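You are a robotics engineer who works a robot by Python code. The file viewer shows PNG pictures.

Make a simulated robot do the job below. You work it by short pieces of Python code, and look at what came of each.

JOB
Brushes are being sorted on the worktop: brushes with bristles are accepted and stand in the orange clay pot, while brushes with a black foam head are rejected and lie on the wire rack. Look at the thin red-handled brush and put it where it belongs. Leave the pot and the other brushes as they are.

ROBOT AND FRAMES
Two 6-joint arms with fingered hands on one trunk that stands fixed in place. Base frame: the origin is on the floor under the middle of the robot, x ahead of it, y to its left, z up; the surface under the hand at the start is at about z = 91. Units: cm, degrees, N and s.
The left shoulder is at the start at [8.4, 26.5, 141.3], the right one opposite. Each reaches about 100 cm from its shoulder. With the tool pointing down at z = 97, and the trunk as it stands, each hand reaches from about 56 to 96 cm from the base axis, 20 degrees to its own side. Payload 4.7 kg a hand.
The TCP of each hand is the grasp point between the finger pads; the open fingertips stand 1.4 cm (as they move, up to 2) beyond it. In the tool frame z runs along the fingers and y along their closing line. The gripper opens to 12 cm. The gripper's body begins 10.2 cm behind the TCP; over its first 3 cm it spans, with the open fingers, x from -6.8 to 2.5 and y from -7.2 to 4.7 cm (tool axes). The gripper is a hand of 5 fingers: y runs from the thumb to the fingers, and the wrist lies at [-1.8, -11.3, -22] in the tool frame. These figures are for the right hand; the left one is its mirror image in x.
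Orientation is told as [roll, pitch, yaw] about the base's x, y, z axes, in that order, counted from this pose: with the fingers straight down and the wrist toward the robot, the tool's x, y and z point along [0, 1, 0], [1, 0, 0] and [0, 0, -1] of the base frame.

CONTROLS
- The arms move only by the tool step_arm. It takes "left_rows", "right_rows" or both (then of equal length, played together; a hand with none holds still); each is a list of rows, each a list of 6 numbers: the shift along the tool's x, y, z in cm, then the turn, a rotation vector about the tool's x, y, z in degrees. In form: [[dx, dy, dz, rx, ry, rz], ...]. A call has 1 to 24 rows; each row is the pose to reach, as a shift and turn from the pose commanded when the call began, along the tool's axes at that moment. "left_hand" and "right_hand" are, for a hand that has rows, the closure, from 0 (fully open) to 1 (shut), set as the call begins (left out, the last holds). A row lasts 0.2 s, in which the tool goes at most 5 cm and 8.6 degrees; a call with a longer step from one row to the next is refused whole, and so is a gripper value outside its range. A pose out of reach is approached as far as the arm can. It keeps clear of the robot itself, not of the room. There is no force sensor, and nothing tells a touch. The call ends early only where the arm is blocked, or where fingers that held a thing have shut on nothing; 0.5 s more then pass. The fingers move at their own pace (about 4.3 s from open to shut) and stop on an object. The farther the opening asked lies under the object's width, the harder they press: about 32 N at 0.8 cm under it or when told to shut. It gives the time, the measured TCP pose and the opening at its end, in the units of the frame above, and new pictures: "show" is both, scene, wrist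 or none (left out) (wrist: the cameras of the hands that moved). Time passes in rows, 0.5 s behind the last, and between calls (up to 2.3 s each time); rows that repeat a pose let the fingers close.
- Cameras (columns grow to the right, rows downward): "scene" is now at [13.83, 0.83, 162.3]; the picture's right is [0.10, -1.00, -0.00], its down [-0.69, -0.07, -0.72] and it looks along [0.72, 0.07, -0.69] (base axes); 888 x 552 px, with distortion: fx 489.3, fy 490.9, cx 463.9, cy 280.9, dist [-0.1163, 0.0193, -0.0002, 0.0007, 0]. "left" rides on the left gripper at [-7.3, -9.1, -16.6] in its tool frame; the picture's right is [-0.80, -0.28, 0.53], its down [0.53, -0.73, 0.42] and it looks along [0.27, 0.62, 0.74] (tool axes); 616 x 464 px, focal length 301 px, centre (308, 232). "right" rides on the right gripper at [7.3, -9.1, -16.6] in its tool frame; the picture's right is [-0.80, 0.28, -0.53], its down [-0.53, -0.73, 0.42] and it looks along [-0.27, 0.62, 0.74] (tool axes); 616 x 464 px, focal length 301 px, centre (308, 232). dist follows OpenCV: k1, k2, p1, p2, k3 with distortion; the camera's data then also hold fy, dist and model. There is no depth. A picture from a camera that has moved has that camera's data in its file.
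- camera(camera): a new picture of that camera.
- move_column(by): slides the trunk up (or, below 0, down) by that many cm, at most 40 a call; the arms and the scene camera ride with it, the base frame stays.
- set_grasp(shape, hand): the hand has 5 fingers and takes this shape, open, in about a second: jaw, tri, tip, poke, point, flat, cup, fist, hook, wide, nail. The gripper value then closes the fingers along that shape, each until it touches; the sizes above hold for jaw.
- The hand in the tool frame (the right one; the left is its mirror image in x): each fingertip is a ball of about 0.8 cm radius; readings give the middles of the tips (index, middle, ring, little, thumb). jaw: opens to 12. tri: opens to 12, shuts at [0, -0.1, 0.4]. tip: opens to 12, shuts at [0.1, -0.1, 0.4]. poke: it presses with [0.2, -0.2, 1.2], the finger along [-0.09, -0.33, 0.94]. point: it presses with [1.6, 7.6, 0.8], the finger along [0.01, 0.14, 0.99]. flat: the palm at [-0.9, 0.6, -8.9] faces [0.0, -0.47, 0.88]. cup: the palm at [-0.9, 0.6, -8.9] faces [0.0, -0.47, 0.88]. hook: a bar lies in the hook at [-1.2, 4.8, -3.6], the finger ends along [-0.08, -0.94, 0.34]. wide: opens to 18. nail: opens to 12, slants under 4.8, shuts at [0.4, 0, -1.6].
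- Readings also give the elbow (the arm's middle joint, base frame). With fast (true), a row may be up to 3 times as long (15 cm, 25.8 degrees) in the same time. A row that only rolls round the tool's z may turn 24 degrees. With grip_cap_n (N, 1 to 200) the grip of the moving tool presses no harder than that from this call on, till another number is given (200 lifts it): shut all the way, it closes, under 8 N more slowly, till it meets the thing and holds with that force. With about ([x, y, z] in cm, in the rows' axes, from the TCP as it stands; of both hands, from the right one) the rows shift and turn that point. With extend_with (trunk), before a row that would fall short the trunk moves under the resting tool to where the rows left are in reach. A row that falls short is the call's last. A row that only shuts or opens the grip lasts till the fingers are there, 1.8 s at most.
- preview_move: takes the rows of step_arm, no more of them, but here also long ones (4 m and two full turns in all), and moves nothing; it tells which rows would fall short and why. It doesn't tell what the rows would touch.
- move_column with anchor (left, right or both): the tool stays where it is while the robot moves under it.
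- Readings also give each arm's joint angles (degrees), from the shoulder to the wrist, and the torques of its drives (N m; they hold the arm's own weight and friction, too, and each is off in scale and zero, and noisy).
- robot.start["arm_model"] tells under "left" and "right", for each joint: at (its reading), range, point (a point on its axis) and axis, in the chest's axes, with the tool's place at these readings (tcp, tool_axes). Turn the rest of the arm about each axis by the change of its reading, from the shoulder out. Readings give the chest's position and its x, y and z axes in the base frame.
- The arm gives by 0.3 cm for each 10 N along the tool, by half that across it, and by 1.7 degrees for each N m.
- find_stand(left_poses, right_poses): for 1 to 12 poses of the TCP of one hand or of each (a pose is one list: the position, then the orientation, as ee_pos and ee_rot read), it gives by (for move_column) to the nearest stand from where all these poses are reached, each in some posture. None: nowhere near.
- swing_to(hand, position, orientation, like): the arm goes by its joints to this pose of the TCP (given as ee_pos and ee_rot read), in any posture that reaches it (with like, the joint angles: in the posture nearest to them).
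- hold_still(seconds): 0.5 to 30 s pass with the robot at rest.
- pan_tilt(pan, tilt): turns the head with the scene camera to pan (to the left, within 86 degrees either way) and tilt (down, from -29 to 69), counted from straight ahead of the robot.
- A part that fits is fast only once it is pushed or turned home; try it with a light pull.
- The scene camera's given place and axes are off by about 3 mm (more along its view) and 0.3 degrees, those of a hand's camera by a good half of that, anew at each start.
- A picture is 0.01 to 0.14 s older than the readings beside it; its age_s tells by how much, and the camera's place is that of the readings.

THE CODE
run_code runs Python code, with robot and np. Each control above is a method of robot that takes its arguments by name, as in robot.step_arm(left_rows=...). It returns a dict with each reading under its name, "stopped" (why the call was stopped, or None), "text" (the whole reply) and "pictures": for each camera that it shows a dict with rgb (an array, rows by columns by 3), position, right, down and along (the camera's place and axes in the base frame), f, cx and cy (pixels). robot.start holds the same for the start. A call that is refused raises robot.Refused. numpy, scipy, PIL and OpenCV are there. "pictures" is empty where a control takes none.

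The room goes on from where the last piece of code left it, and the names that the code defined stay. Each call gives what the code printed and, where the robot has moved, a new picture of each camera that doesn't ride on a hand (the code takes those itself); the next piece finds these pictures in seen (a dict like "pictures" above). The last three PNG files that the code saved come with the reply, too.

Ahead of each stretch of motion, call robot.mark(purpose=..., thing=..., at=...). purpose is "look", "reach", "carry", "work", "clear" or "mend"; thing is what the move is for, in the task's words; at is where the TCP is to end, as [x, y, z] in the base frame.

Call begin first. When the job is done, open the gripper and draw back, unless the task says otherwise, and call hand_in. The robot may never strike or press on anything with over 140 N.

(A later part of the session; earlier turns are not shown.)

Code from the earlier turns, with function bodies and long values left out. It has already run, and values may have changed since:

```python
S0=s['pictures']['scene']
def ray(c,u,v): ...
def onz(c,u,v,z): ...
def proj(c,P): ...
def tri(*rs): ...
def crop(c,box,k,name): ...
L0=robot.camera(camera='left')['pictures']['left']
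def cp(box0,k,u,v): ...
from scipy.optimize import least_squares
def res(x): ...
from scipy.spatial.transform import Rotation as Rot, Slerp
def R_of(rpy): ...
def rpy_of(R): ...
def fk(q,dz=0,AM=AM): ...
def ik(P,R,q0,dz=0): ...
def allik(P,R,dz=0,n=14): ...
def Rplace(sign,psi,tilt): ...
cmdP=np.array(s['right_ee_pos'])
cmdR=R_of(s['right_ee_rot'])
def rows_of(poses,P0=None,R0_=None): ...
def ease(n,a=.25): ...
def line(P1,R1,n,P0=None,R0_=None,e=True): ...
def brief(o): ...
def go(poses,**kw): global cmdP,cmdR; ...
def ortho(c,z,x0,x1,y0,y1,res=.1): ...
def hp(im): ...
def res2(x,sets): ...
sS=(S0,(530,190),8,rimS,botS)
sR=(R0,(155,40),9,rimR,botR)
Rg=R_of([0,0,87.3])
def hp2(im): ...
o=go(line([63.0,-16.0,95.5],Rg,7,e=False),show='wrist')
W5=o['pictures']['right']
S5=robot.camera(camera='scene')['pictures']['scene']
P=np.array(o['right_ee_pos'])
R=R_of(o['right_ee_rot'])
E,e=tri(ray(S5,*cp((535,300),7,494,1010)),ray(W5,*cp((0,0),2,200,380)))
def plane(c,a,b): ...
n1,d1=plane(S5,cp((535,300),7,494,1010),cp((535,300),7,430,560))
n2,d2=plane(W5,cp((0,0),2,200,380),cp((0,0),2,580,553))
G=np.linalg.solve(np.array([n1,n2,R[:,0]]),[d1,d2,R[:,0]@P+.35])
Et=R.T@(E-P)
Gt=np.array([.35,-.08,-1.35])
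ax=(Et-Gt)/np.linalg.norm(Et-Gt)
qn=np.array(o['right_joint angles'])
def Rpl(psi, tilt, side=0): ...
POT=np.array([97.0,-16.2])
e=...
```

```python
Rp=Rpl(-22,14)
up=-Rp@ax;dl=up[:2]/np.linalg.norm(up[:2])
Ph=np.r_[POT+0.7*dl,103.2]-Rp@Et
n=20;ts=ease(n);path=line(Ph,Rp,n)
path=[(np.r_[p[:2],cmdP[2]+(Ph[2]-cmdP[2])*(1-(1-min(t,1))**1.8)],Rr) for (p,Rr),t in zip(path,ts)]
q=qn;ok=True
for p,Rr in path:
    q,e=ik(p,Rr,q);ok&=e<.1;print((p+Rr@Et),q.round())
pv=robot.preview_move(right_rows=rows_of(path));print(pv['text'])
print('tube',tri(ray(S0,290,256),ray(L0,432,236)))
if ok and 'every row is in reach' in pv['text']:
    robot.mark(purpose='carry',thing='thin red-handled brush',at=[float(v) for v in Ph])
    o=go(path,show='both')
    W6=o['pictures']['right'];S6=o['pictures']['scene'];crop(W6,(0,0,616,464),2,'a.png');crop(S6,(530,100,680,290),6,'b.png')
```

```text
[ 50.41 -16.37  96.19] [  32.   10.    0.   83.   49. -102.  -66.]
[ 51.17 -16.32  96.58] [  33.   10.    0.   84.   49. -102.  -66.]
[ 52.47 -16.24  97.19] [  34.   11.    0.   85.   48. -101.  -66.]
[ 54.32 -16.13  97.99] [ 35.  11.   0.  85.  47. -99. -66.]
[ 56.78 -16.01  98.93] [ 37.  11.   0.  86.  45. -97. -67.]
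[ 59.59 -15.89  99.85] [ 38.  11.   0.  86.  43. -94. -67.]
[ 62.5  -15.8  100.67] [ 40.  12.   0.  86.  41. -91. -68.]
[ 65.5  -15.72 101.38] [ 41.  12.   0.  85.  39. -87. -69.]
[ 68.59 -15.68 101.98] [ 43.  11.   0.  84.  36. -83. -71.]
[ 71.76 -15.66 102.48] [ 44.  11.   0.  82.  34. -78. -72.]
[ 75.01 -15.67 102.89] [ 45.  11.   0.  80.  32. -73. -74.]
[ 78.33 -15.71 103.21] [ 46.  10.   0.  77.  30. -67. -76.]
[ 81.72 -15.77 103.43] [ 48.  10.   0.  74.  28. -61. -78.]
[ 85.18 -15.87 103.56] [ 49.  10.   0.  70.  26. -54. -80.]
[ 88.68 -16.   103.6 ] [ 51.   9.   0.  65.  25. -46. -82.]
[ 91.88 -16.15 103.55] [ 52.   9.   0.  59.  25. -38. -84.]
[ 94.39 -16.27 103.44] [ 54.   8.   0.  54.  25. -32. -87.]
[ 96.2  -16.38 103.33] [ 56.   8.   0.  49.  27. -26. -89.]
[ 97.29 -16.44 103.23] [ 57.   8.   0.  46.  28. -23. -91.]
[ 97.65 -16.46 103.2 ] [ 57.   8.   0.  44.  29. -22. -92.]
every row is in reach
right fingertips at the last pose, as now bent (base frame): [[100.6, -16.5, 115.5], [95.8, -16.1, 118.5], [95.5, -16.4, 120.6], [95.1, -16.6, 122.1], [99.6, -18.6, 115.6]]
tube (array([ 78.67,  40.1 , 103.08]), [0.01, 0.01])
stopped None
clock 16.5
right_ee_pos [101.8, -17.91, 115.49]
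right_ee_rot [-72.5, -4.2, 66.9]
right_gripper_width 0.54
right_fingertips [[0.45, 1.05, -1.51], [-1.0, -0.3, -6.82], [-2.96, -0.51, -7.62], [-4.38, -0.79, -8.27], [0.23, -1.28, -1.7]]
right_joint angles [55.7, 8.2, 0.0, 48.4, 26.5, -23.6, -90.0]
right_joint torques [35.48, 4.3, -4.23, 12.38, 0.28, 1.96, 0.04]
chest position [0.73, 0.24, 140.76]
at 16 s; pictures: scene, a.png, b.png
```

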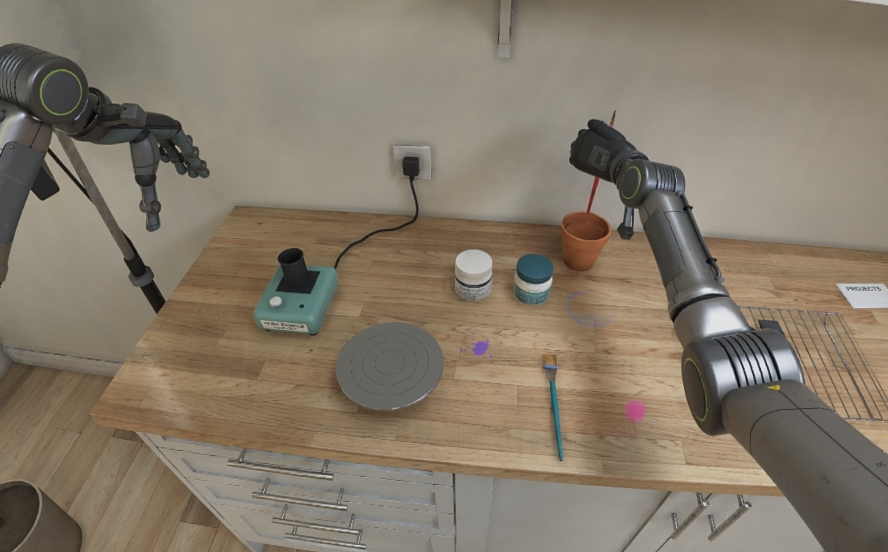

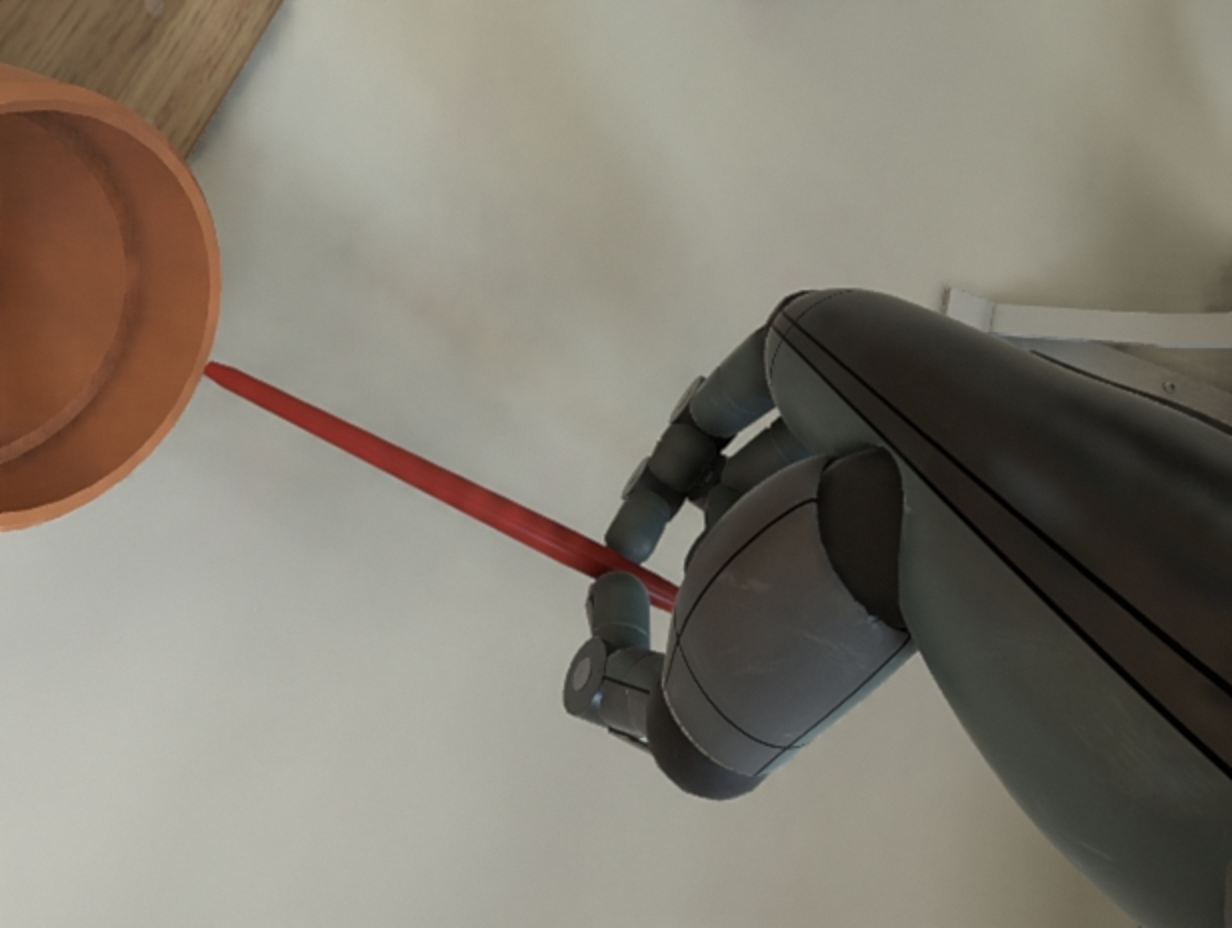

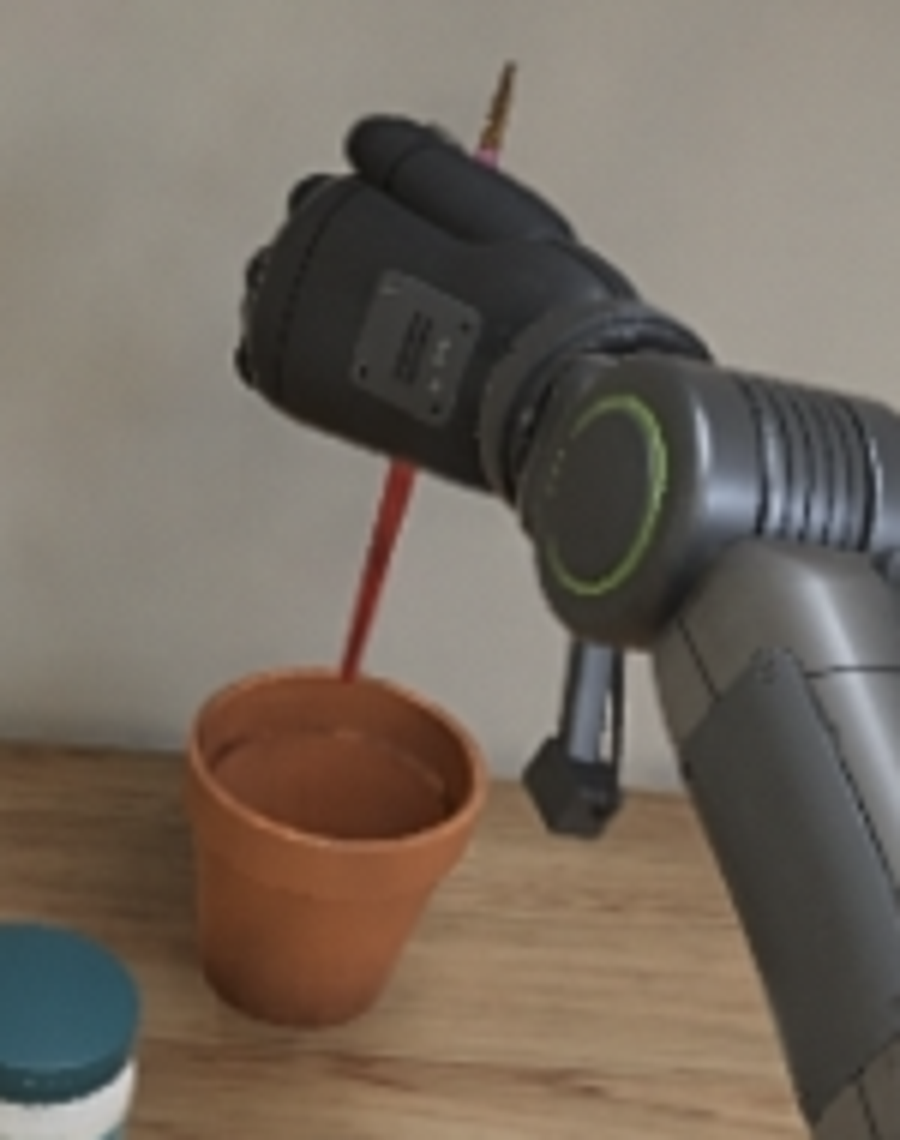

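```python
P=np.array(o['right_ee_pos']);R=R_of(o['right_ee_rot'])
E,e=tri(ray(S6,*cp((530,100),6,348,681)),ray(W6,*cp((0,0),2,207,368)));print('end',E,e,R.T@(E-P))
rimW=[(100,93),(150,124),(187,163),(210,215),(220,275),(217,330),(202,380),(172,432),(130,474),(85,503),(30,526)]
rimWi=[(55,110),(100,120),(150,150),(185,195),(205,250),(208,300),(197,360),(170,410),(130,455),(80,490),(20,511)]
def res3(x,sets):
    o_=[]
    for c,b,k,pts in sets:
        for q in pts:
            Pq=onz(c,*cp(b,k,*q),x[2]);o_.append(np.hypot(*(Pq[:2]-x[:2]))-5.18)
    return o_
for sets in ([(W6,(0,0),2,rimW)],[(W6,(0,0),2,rimW),sS[:4]],[(W6,(0,0),2,rimW),sR[:4]]):
    f=least_squares(res3,[97,-16,101],args=(sets,));print(f.x,np.std(f.fun))
    print('  inner r',np.array([np.hypot(*(onz(W6,*cp((0,0),2,*q),f.x[2])[:2]-f.x[:2])) for q in rimWi]))
print('cam',W6['position'],'elbow',o['right_elbow'],'left',o['left_ee_pos'],o['left_elbow'])
G=P+R@Gt;print(G,(G-E)/np.linalg.norm(G-E))
pv=robot.preview_move(right_rows=rows_of(line(cmdP-[0,0,11.3],cmdR,10)));print(pv['text'])
```

```text
end [ 97.19 -16.14 103.57] [0.05, 0.05] [12.81 -1.05 -1.14]
[ 96.98 -16.26 100.69] 0.06180063852966763
  inner r [4.75 4.71 4.66 4.58 4.56 4.55 4.64 4.56 4.55 4.61 4.69]
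[ 96.71 -16.22 100.73] 0.15274094971971106
  inner r [4.55 4.55 4.56 4.56 4.62 4.69 4.83 4.77 4.74 4.77 4.79]
[ 98.11 -16.03 100.2 ] 0.1913476125891976
  inner r [5.24 5.1  4.88 4.61 4.4  4.28 4.3  4.26 4.36 4.59 4.86]
cam [ 81.74 -19.23 112.81] elbow [45.67, -26.28, 119.53] left [68.9, 49.6, 123.0] [32.19, 58.52, 125.3]
[100.49 -17.44 115.56] [ 0.26 -0.1   0.96]
right hand would fall short: row 10 (row 10: joint 6 at its end (1 is at the shoulder); short by 0.4 cm and 0.0 degrees; another posture of the arm reaches the last pose; with extend_with the robot looks for a place from which the rows are in reach)
right fingertips at the last pose, as now bent (base frame): [[100.6, -16.5, 104.2], [95.8, -16.1, 107.2], [95.5, -16.3, 109.3], [95.1, -16.6, 110.8], [99.6, -18.6, 104.3]]
at 16 s; pictures: scene
```

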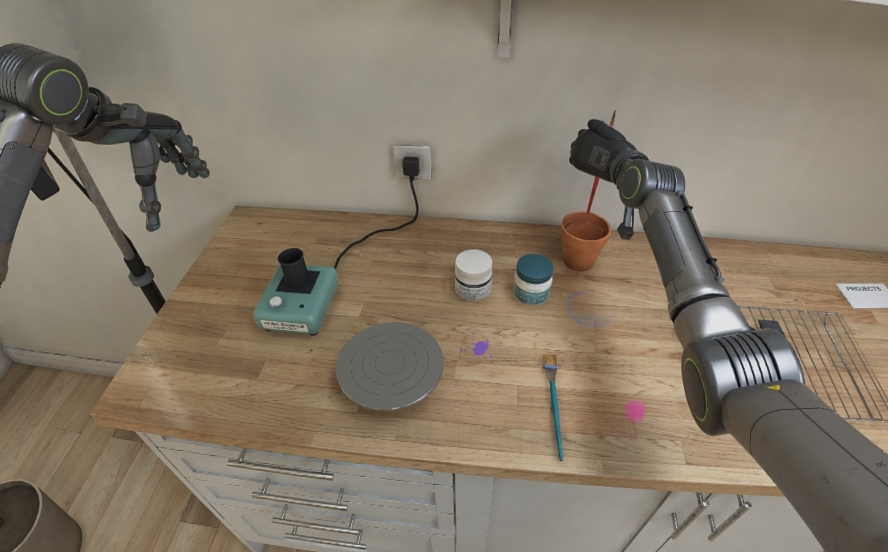

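```python
Et=R.T@(E-P)
robot.mark(purpose='carry',thing='thin red-handled brush',at=[float(v) for v in cmdP-[0,0,9]])
o=robot.move_column(by=-9);brief(o)
cmdP=cmdP-[0,0,9];print(cmdP)
W7=robot.camera(camera='right')['pictures']['right'];S7=robot.camera(camera='scene')['pictures']['scene']
crop(W7,(0,0,616,464),2,'a.png');crop(S7,(540,90,690,280),6,'b.png')
```

```text
stopped None
clock 18.3
right_ee_pos [101.78, -18.18, 106.5]
right_ee_rot [-72.5, -4.2, 66.9]
right_gripper_width 0.54
right_fingertips [[0.45, 1.05, -1.51], [-1.0, -0.3, -6.82], [-2.96, -0.51, -7.62], [-4.38, -0.79, -8.27], [0.23, -1.28, -1.7]]
right_joint angles [55.8, 8.3, 0.0, 48.3, 26.7, -23.6, -90.2]
right_joint torques [36.24, 4.12, -4.34, 12.18, 0.33, 2.15, 0.06]
chest position [0.64, 0.27, 131.79]
[101.77 -18.07 106.28]
at 18 s; pictures: scene, a.png, b.png
```

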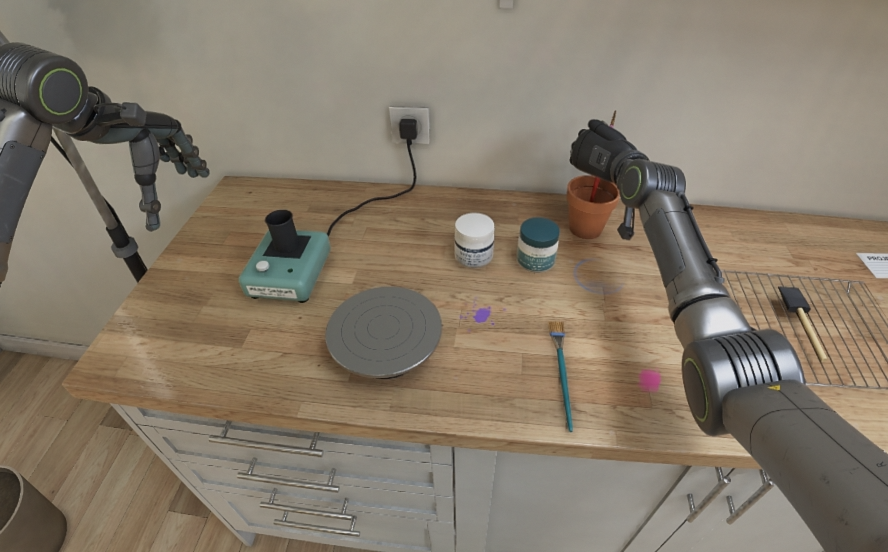

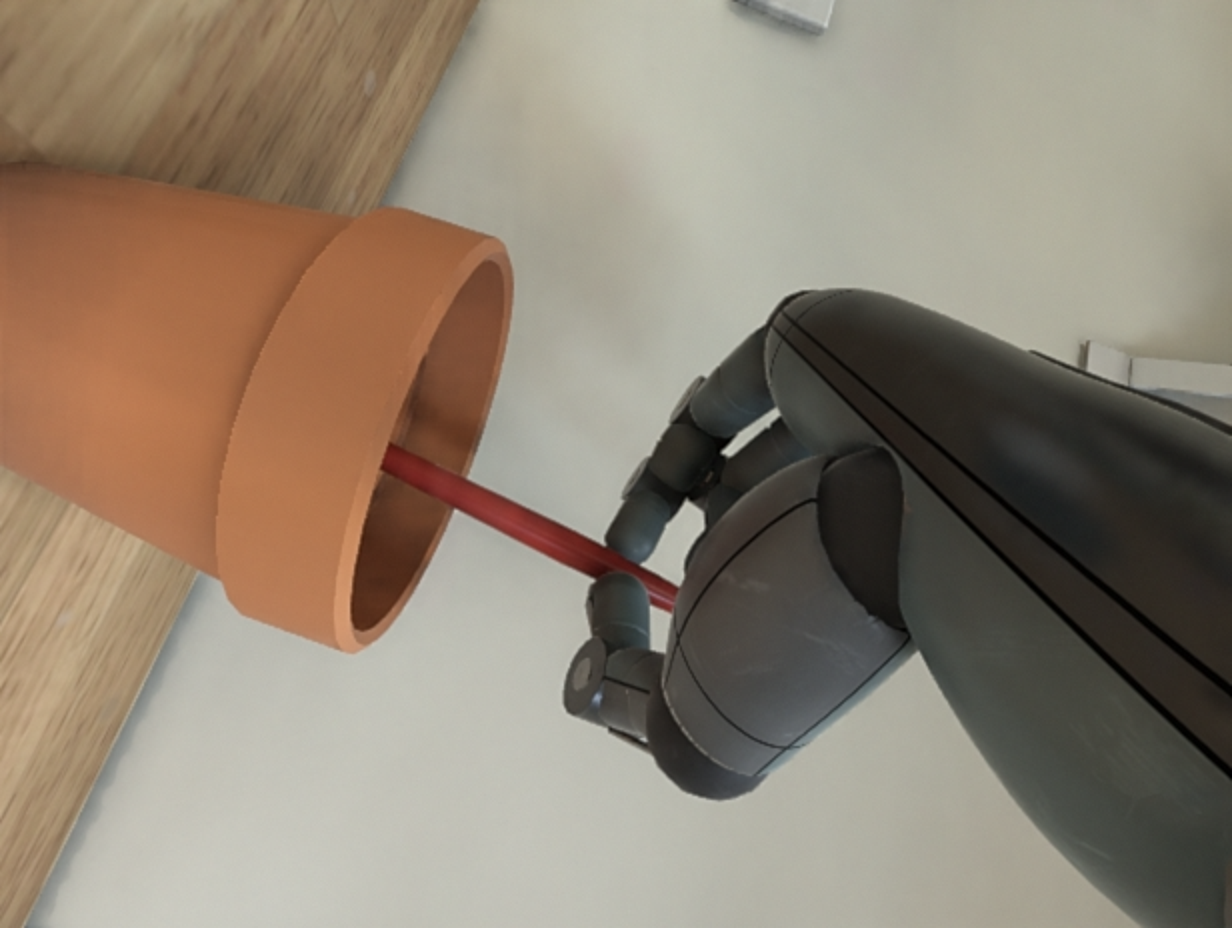

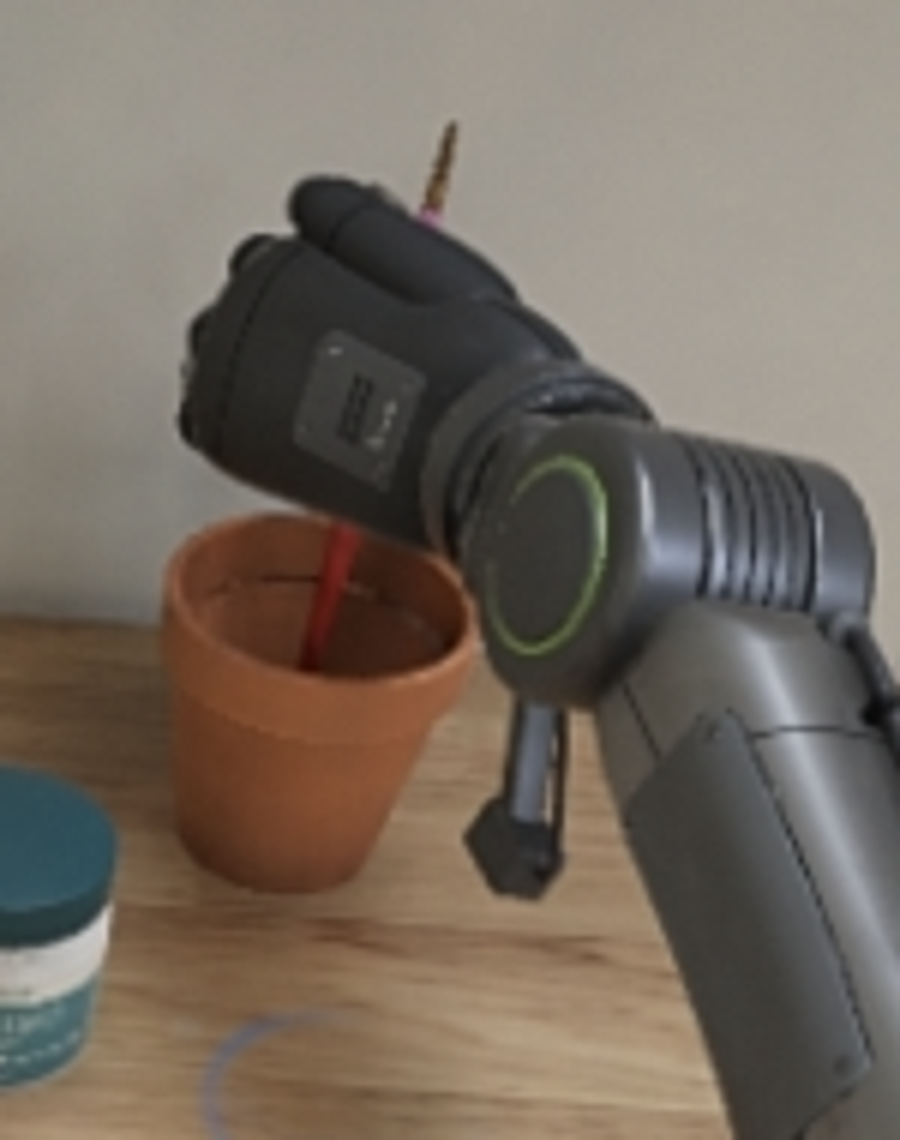

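```python
Pt=cmdP+np.r_[0.95*dl,-2.9]
path=line(Pt,cmdR,5)
pv=robot.preview_move(right_rows=rows_of(path));print(pv['text'])
if 'every row is in reach' in pv['text']:
    robot.mark(purpose='carry',thing='thin red-handled brush',at=[float(v) for v in Pt])
    o=go(path,show='both')
    W8=o['pictures']['right'];S8=o['pictures']['scene'];crop(W8,(0,0,616,464),2,'a.png');crop(S8,(540,90,690,280),6,'b.png')
    print(np.array(o['right_ee_pos'])+R_of(o['right_ee_rot'])@Et)
```

```text
every row is in reach
right fingertips at the last pose, as now bent (base frame): [[101.5, -16.9, 103.6], [96.7, -16.5, 106.6], [96.4, -16.7, 108.7], [96.0, -17.0, 110.2], [100.5, -19.0, 103.7]]
stopped None
clock 20.9
right_ee_pos [102.55, -18.46, 103.66]
right_ee_rot [-72.4, -4.1, 66.9]
right_gripper_width 0.54
right_fingertips [[0.45, 1.05, -1.51], [-1.0, -0.3, -6.82], [-2.96, -0.51, -7.62], [-4.38, -0.79, -8.27], [0.23, -1.28, -1.7]]
right_joint angles [57.1, 8.2, 0.0, 40.5, 35.0, -18.0, -99.0]
right_joint torques [36.47, 4.38, -4.24, 12.83, 0.23, 1.85, 0.1]
chest position [0.69, 0.27, 131.78]
[ 97.91 -16.7   91.75]
at 21 s; pictures: scene, a.png, b.png
```

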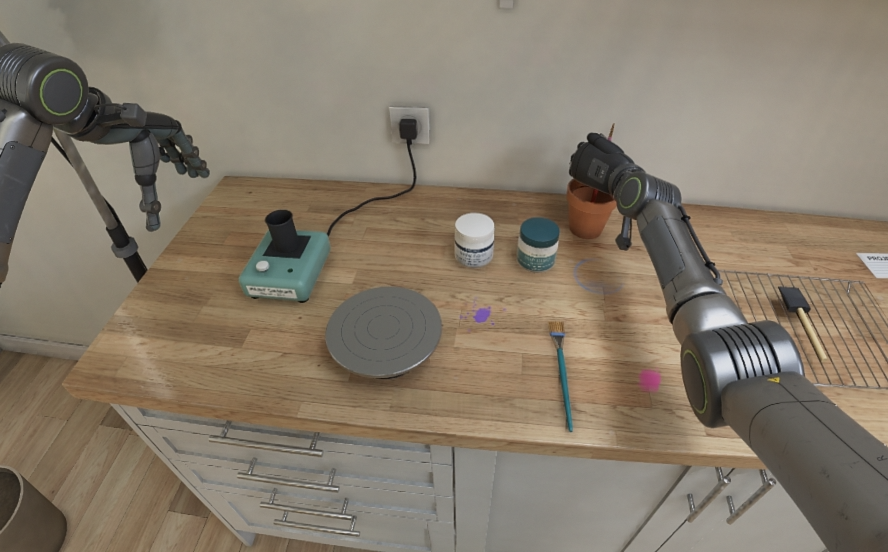

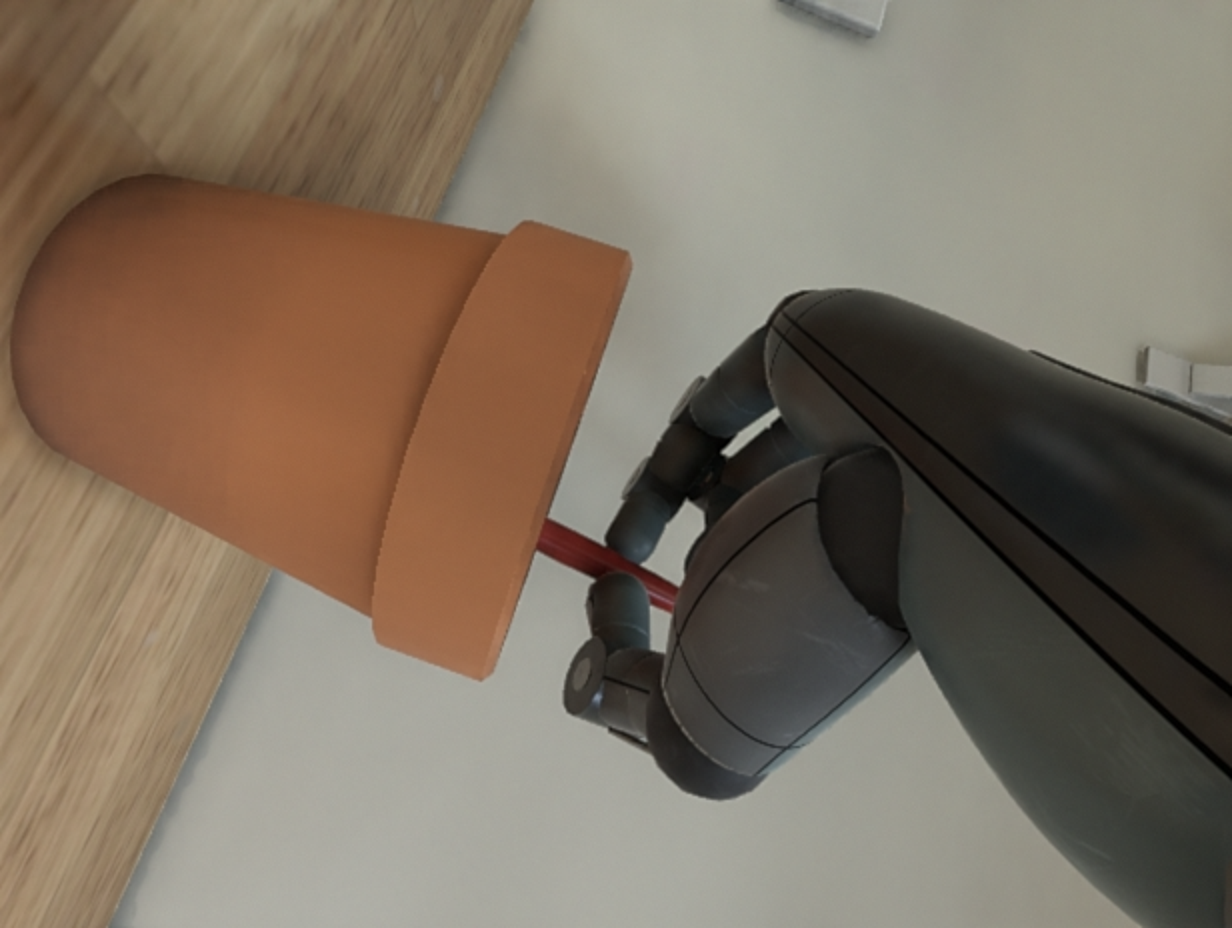

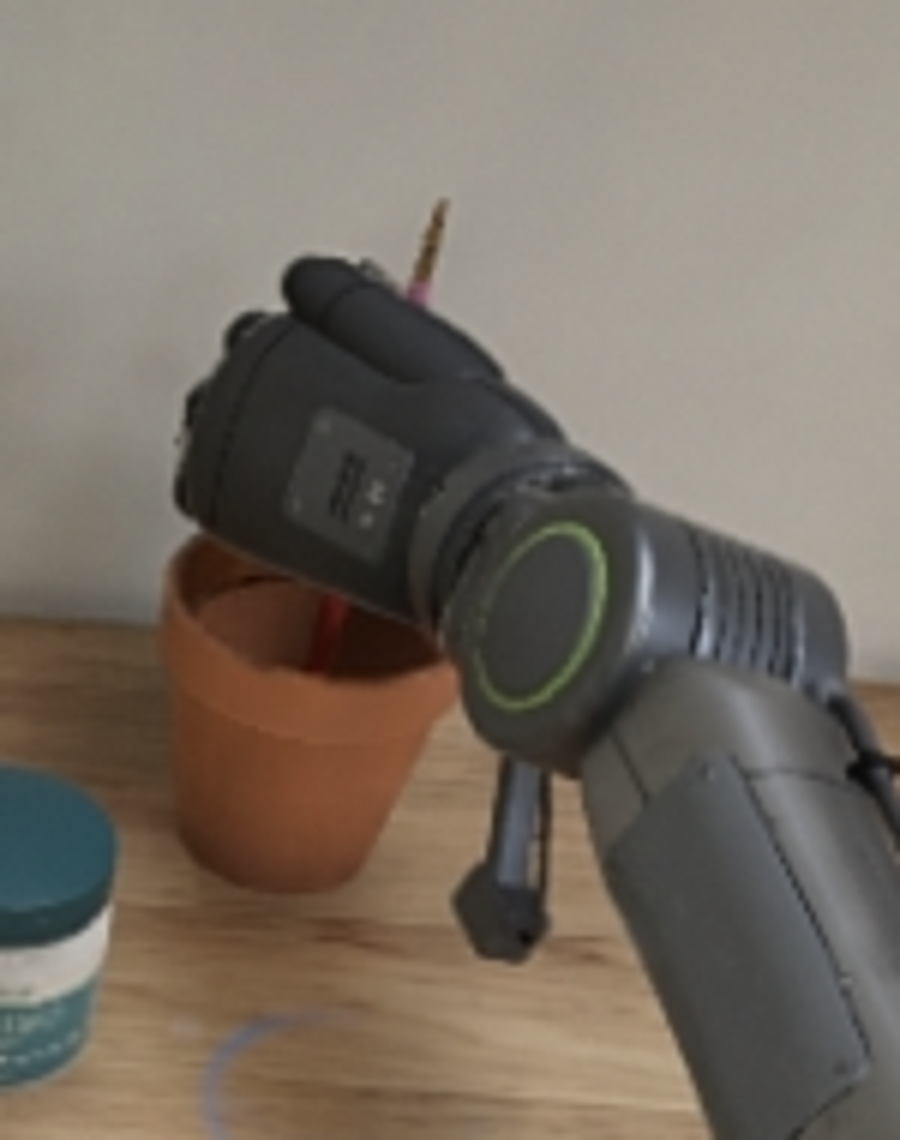

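```python
robot.mark(purpose='clear',thing='thin red-handled brush',at=[float(v) for v in cmdP])
o=go([(cmdP,cmdR)],right_hand=0.68,show='both')
W9=o['pictures']['right'];S9=o['pictures']['scene'];crop(W9,(0,0,616,464),2,'a.png');crop(S9,(540,90,690,280),6,'b.png')
```

```text
stopped None
clock 22.7
right_ee_pos [102.57, -18.43, 103.66]
right_ee_rot [-72.5, -4.1, 66.9]
right_gripper_width 3.81
right_fingertips [[0.14, 2.76, -1.44], [-1.05, -0.41, -5.65], [-3.0, -0.91, -6.78], [-4.27, -0.88, -7.41], [0.26, -2.96, -1.74]]
right_joint angles [57.1, 8.2, 0.0, 40.4, 35.0, -17.9, -99.1]
right_joint torques [35.93, 5.07, -4.53, 12.06, 0.26, 1.96, 0.06]
chest position [0.69, 0.28, 131.78]
at 23 s; pictures: scene, a.png, b.png
```

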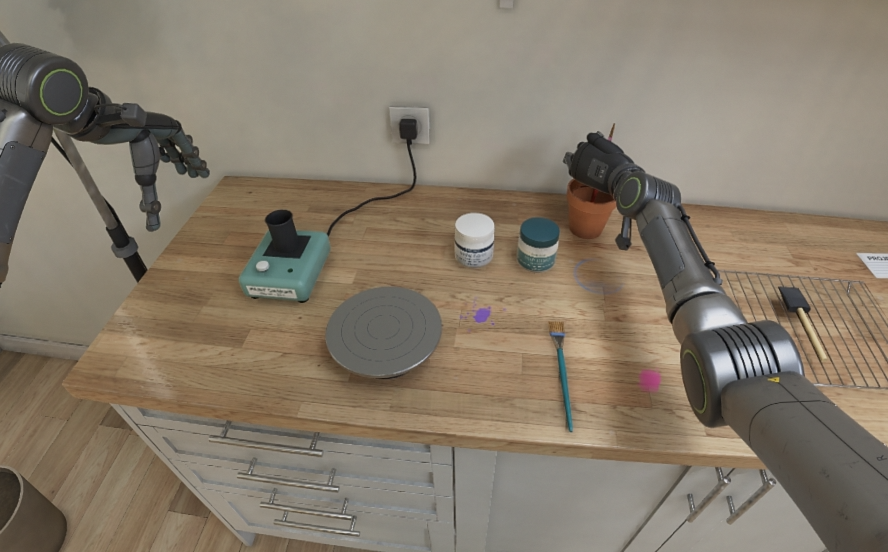

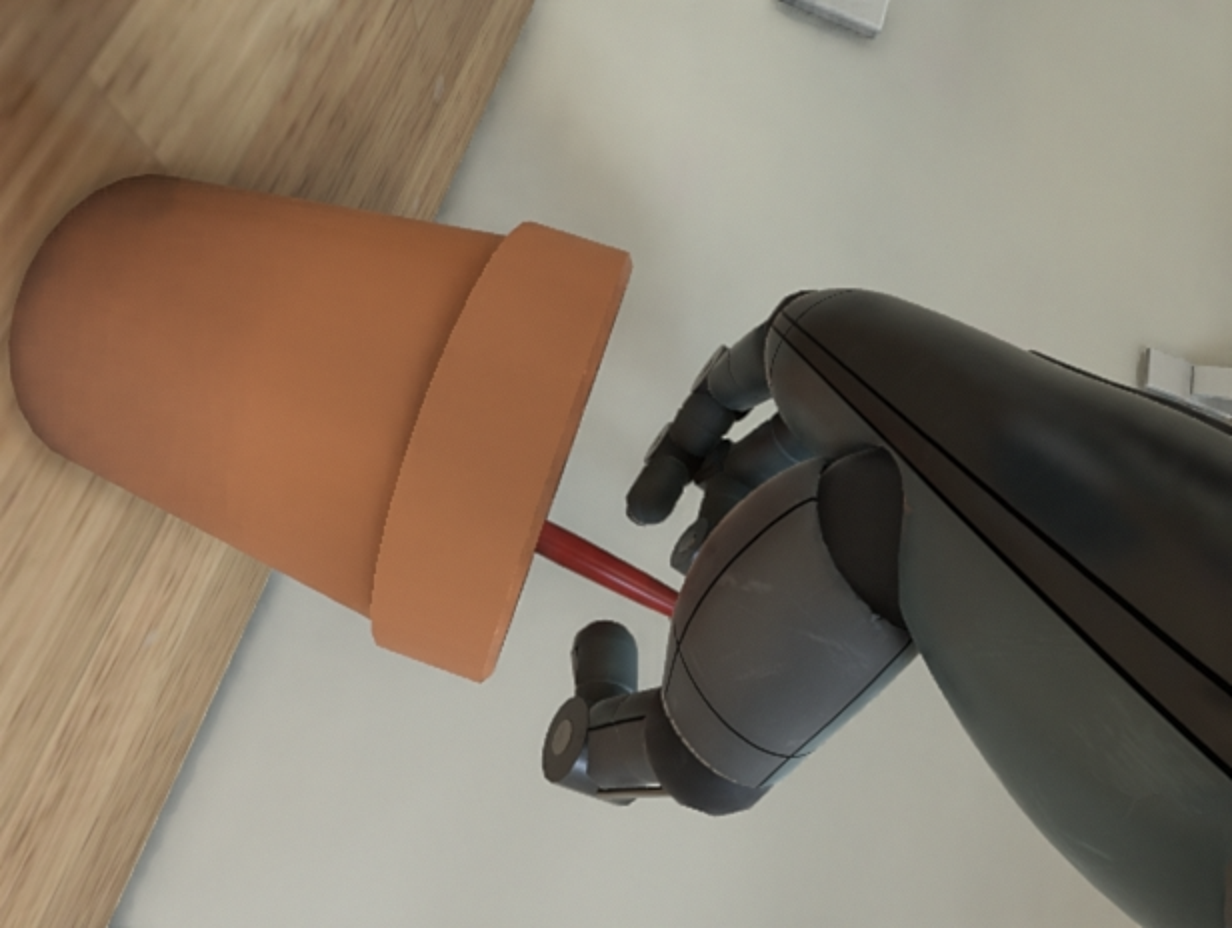

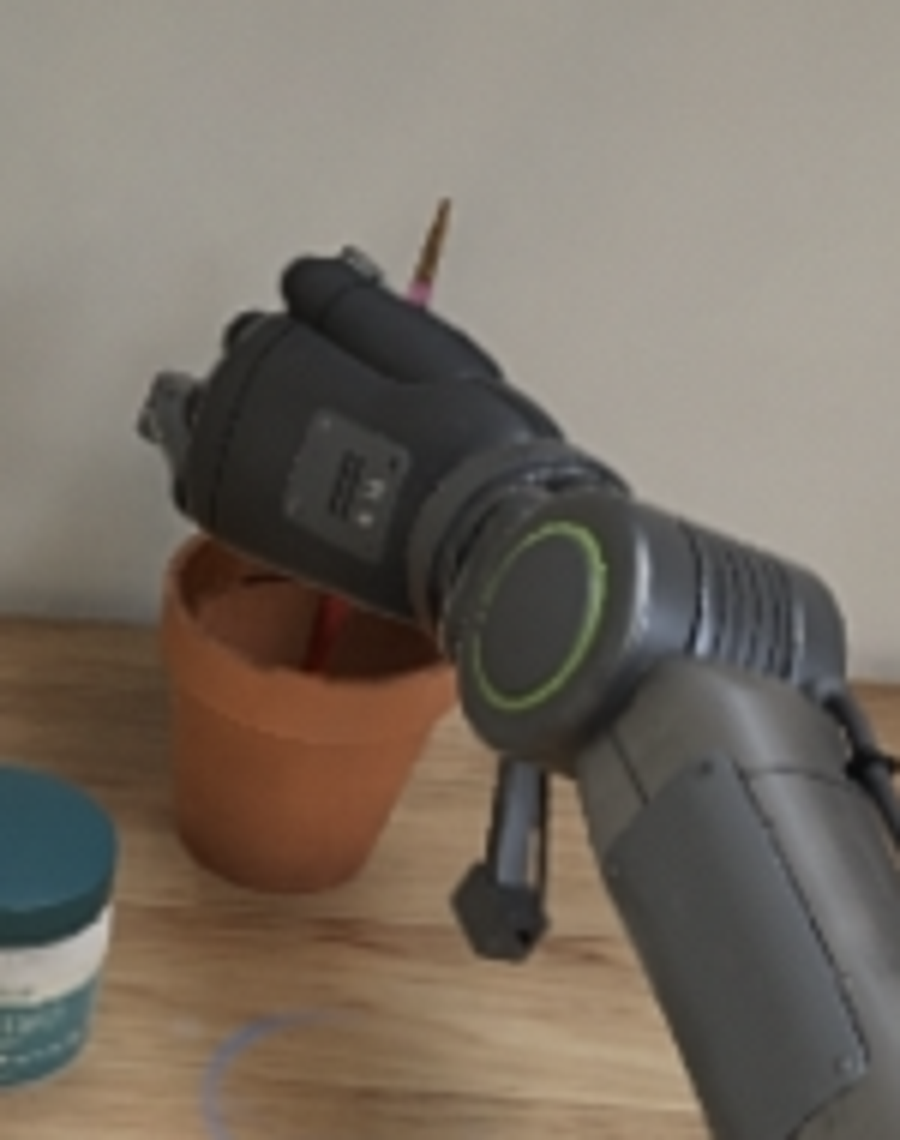

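```python
A=cmdP.copy();Bc=A-12*cmdR[:,2]+[0,0,1];C=np.array([82,-20,115.])
path=[((1-t)**2*A+2*t*(1-t)*Bc+t*t*C,cmdR) for t in ease(13)]
pv=robot.preview_move(right_rows=rows_of(path));print(pv['text'])
if 'every row is in reach' in pv['text']:
    robot.mark(purpose='clear',thing='thin red-handled brush',at=[float(v) for v in C])
    o=go(path,right_hand=0,show='both')
    W10=o['pictures']['right'];S10=o['pictures']['scene'];crop(W10,(0,0,616,464),2,'a.png');crop(S10,(540,90,690,280),6,'b.png')
```

```text
every row is in reach
right fingertips at the last pose, as now bent (base frame): [[81.6, -17.0, 115.6], [77.0, -18.5, 117.8], [76.4, -19.0, 120.0], [76.1, -19.0, 121.4], [79.2, -22.0, 115.3]]
stopped None
clock 26.8
right_ee_pos [81.96, -19.99, 115.15]
right_ee_rot [-72.4, -4.1, 66.9]
right_gripper_width 10.92
right_fingertips [[0.0, 6.81, 0.22], [-1.05, -0.41, -5.65], [-3.0, -0.82, -6.6], [-4.27, -0.88, -7.41], [-0.04, -6.95, 0.27]]
right_joint angles [36.2, 7.6, 0.0, 107.2, 13.2, -62.3, -74.8]
right_joint torques [27.46, 1.17, -4.34, 9.49, -0.18, 2.14, 0.06]
chest position [0.6, 0.26, 131.78]
at 27 s; pictures: scene, a.png, b.png
```

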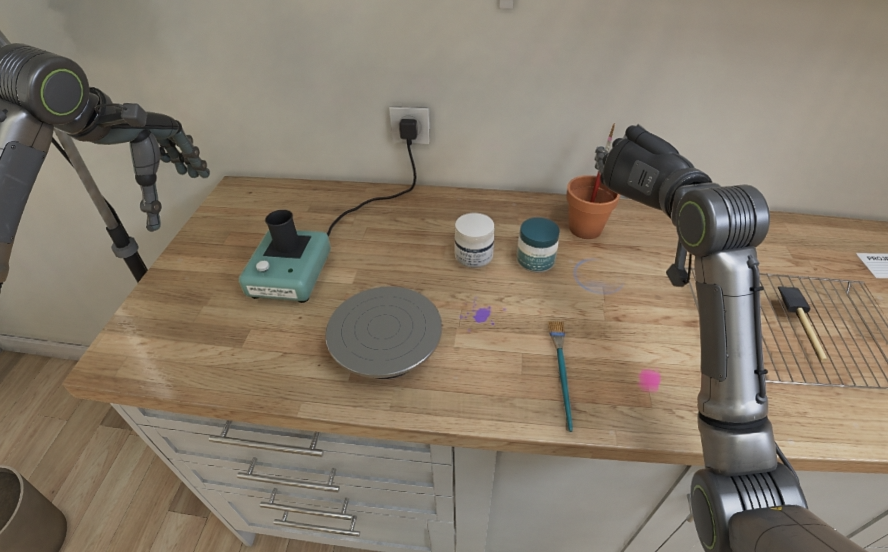

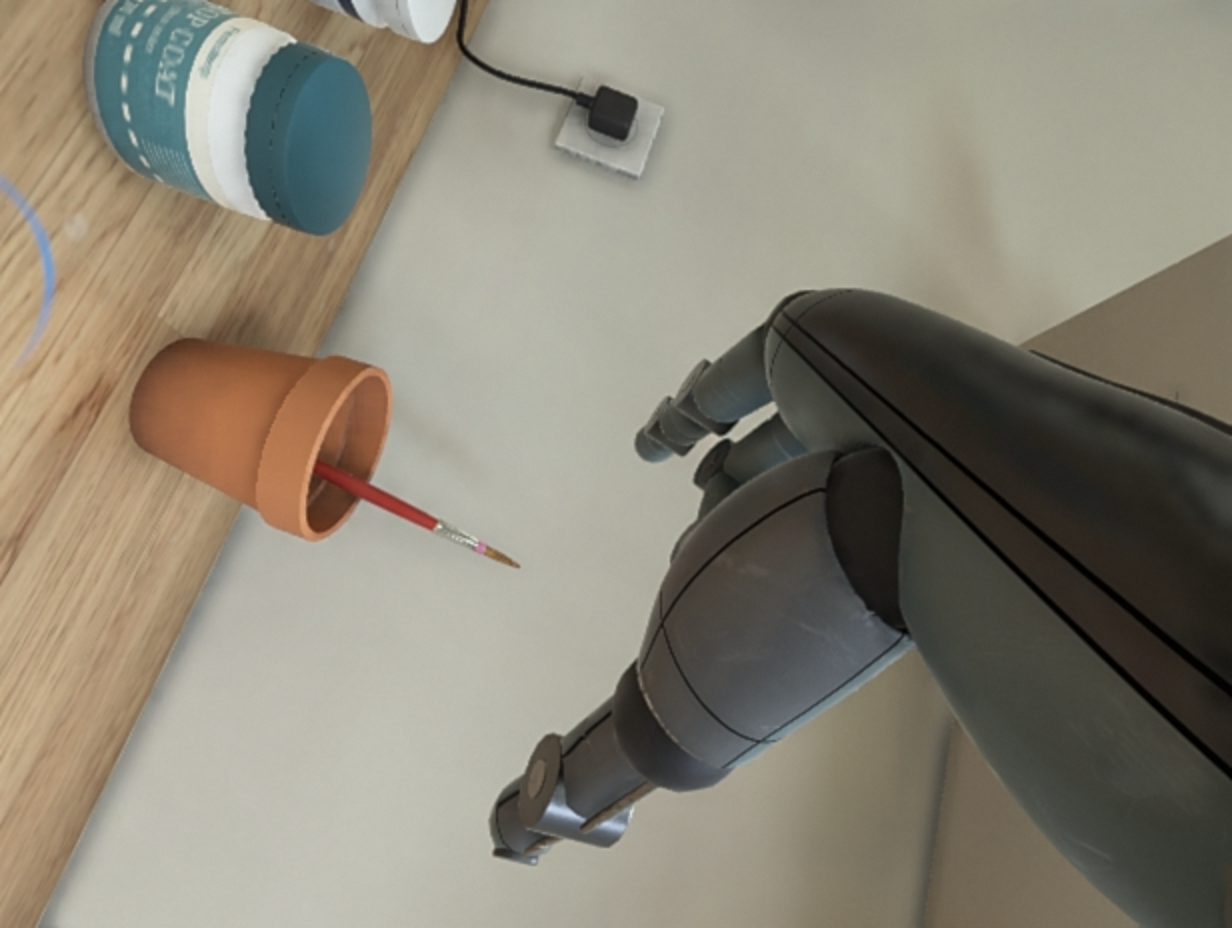

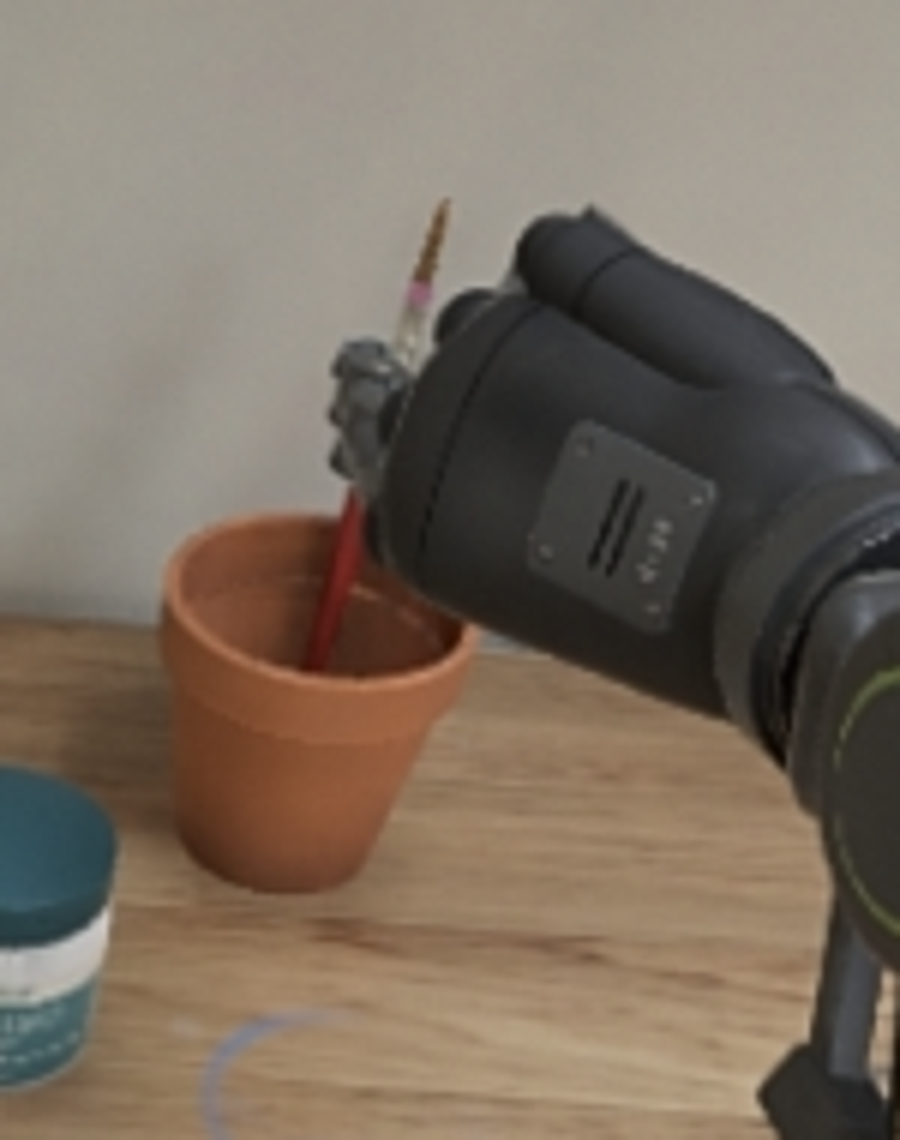

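Request:
hand_in()

```text
Handed in.
```

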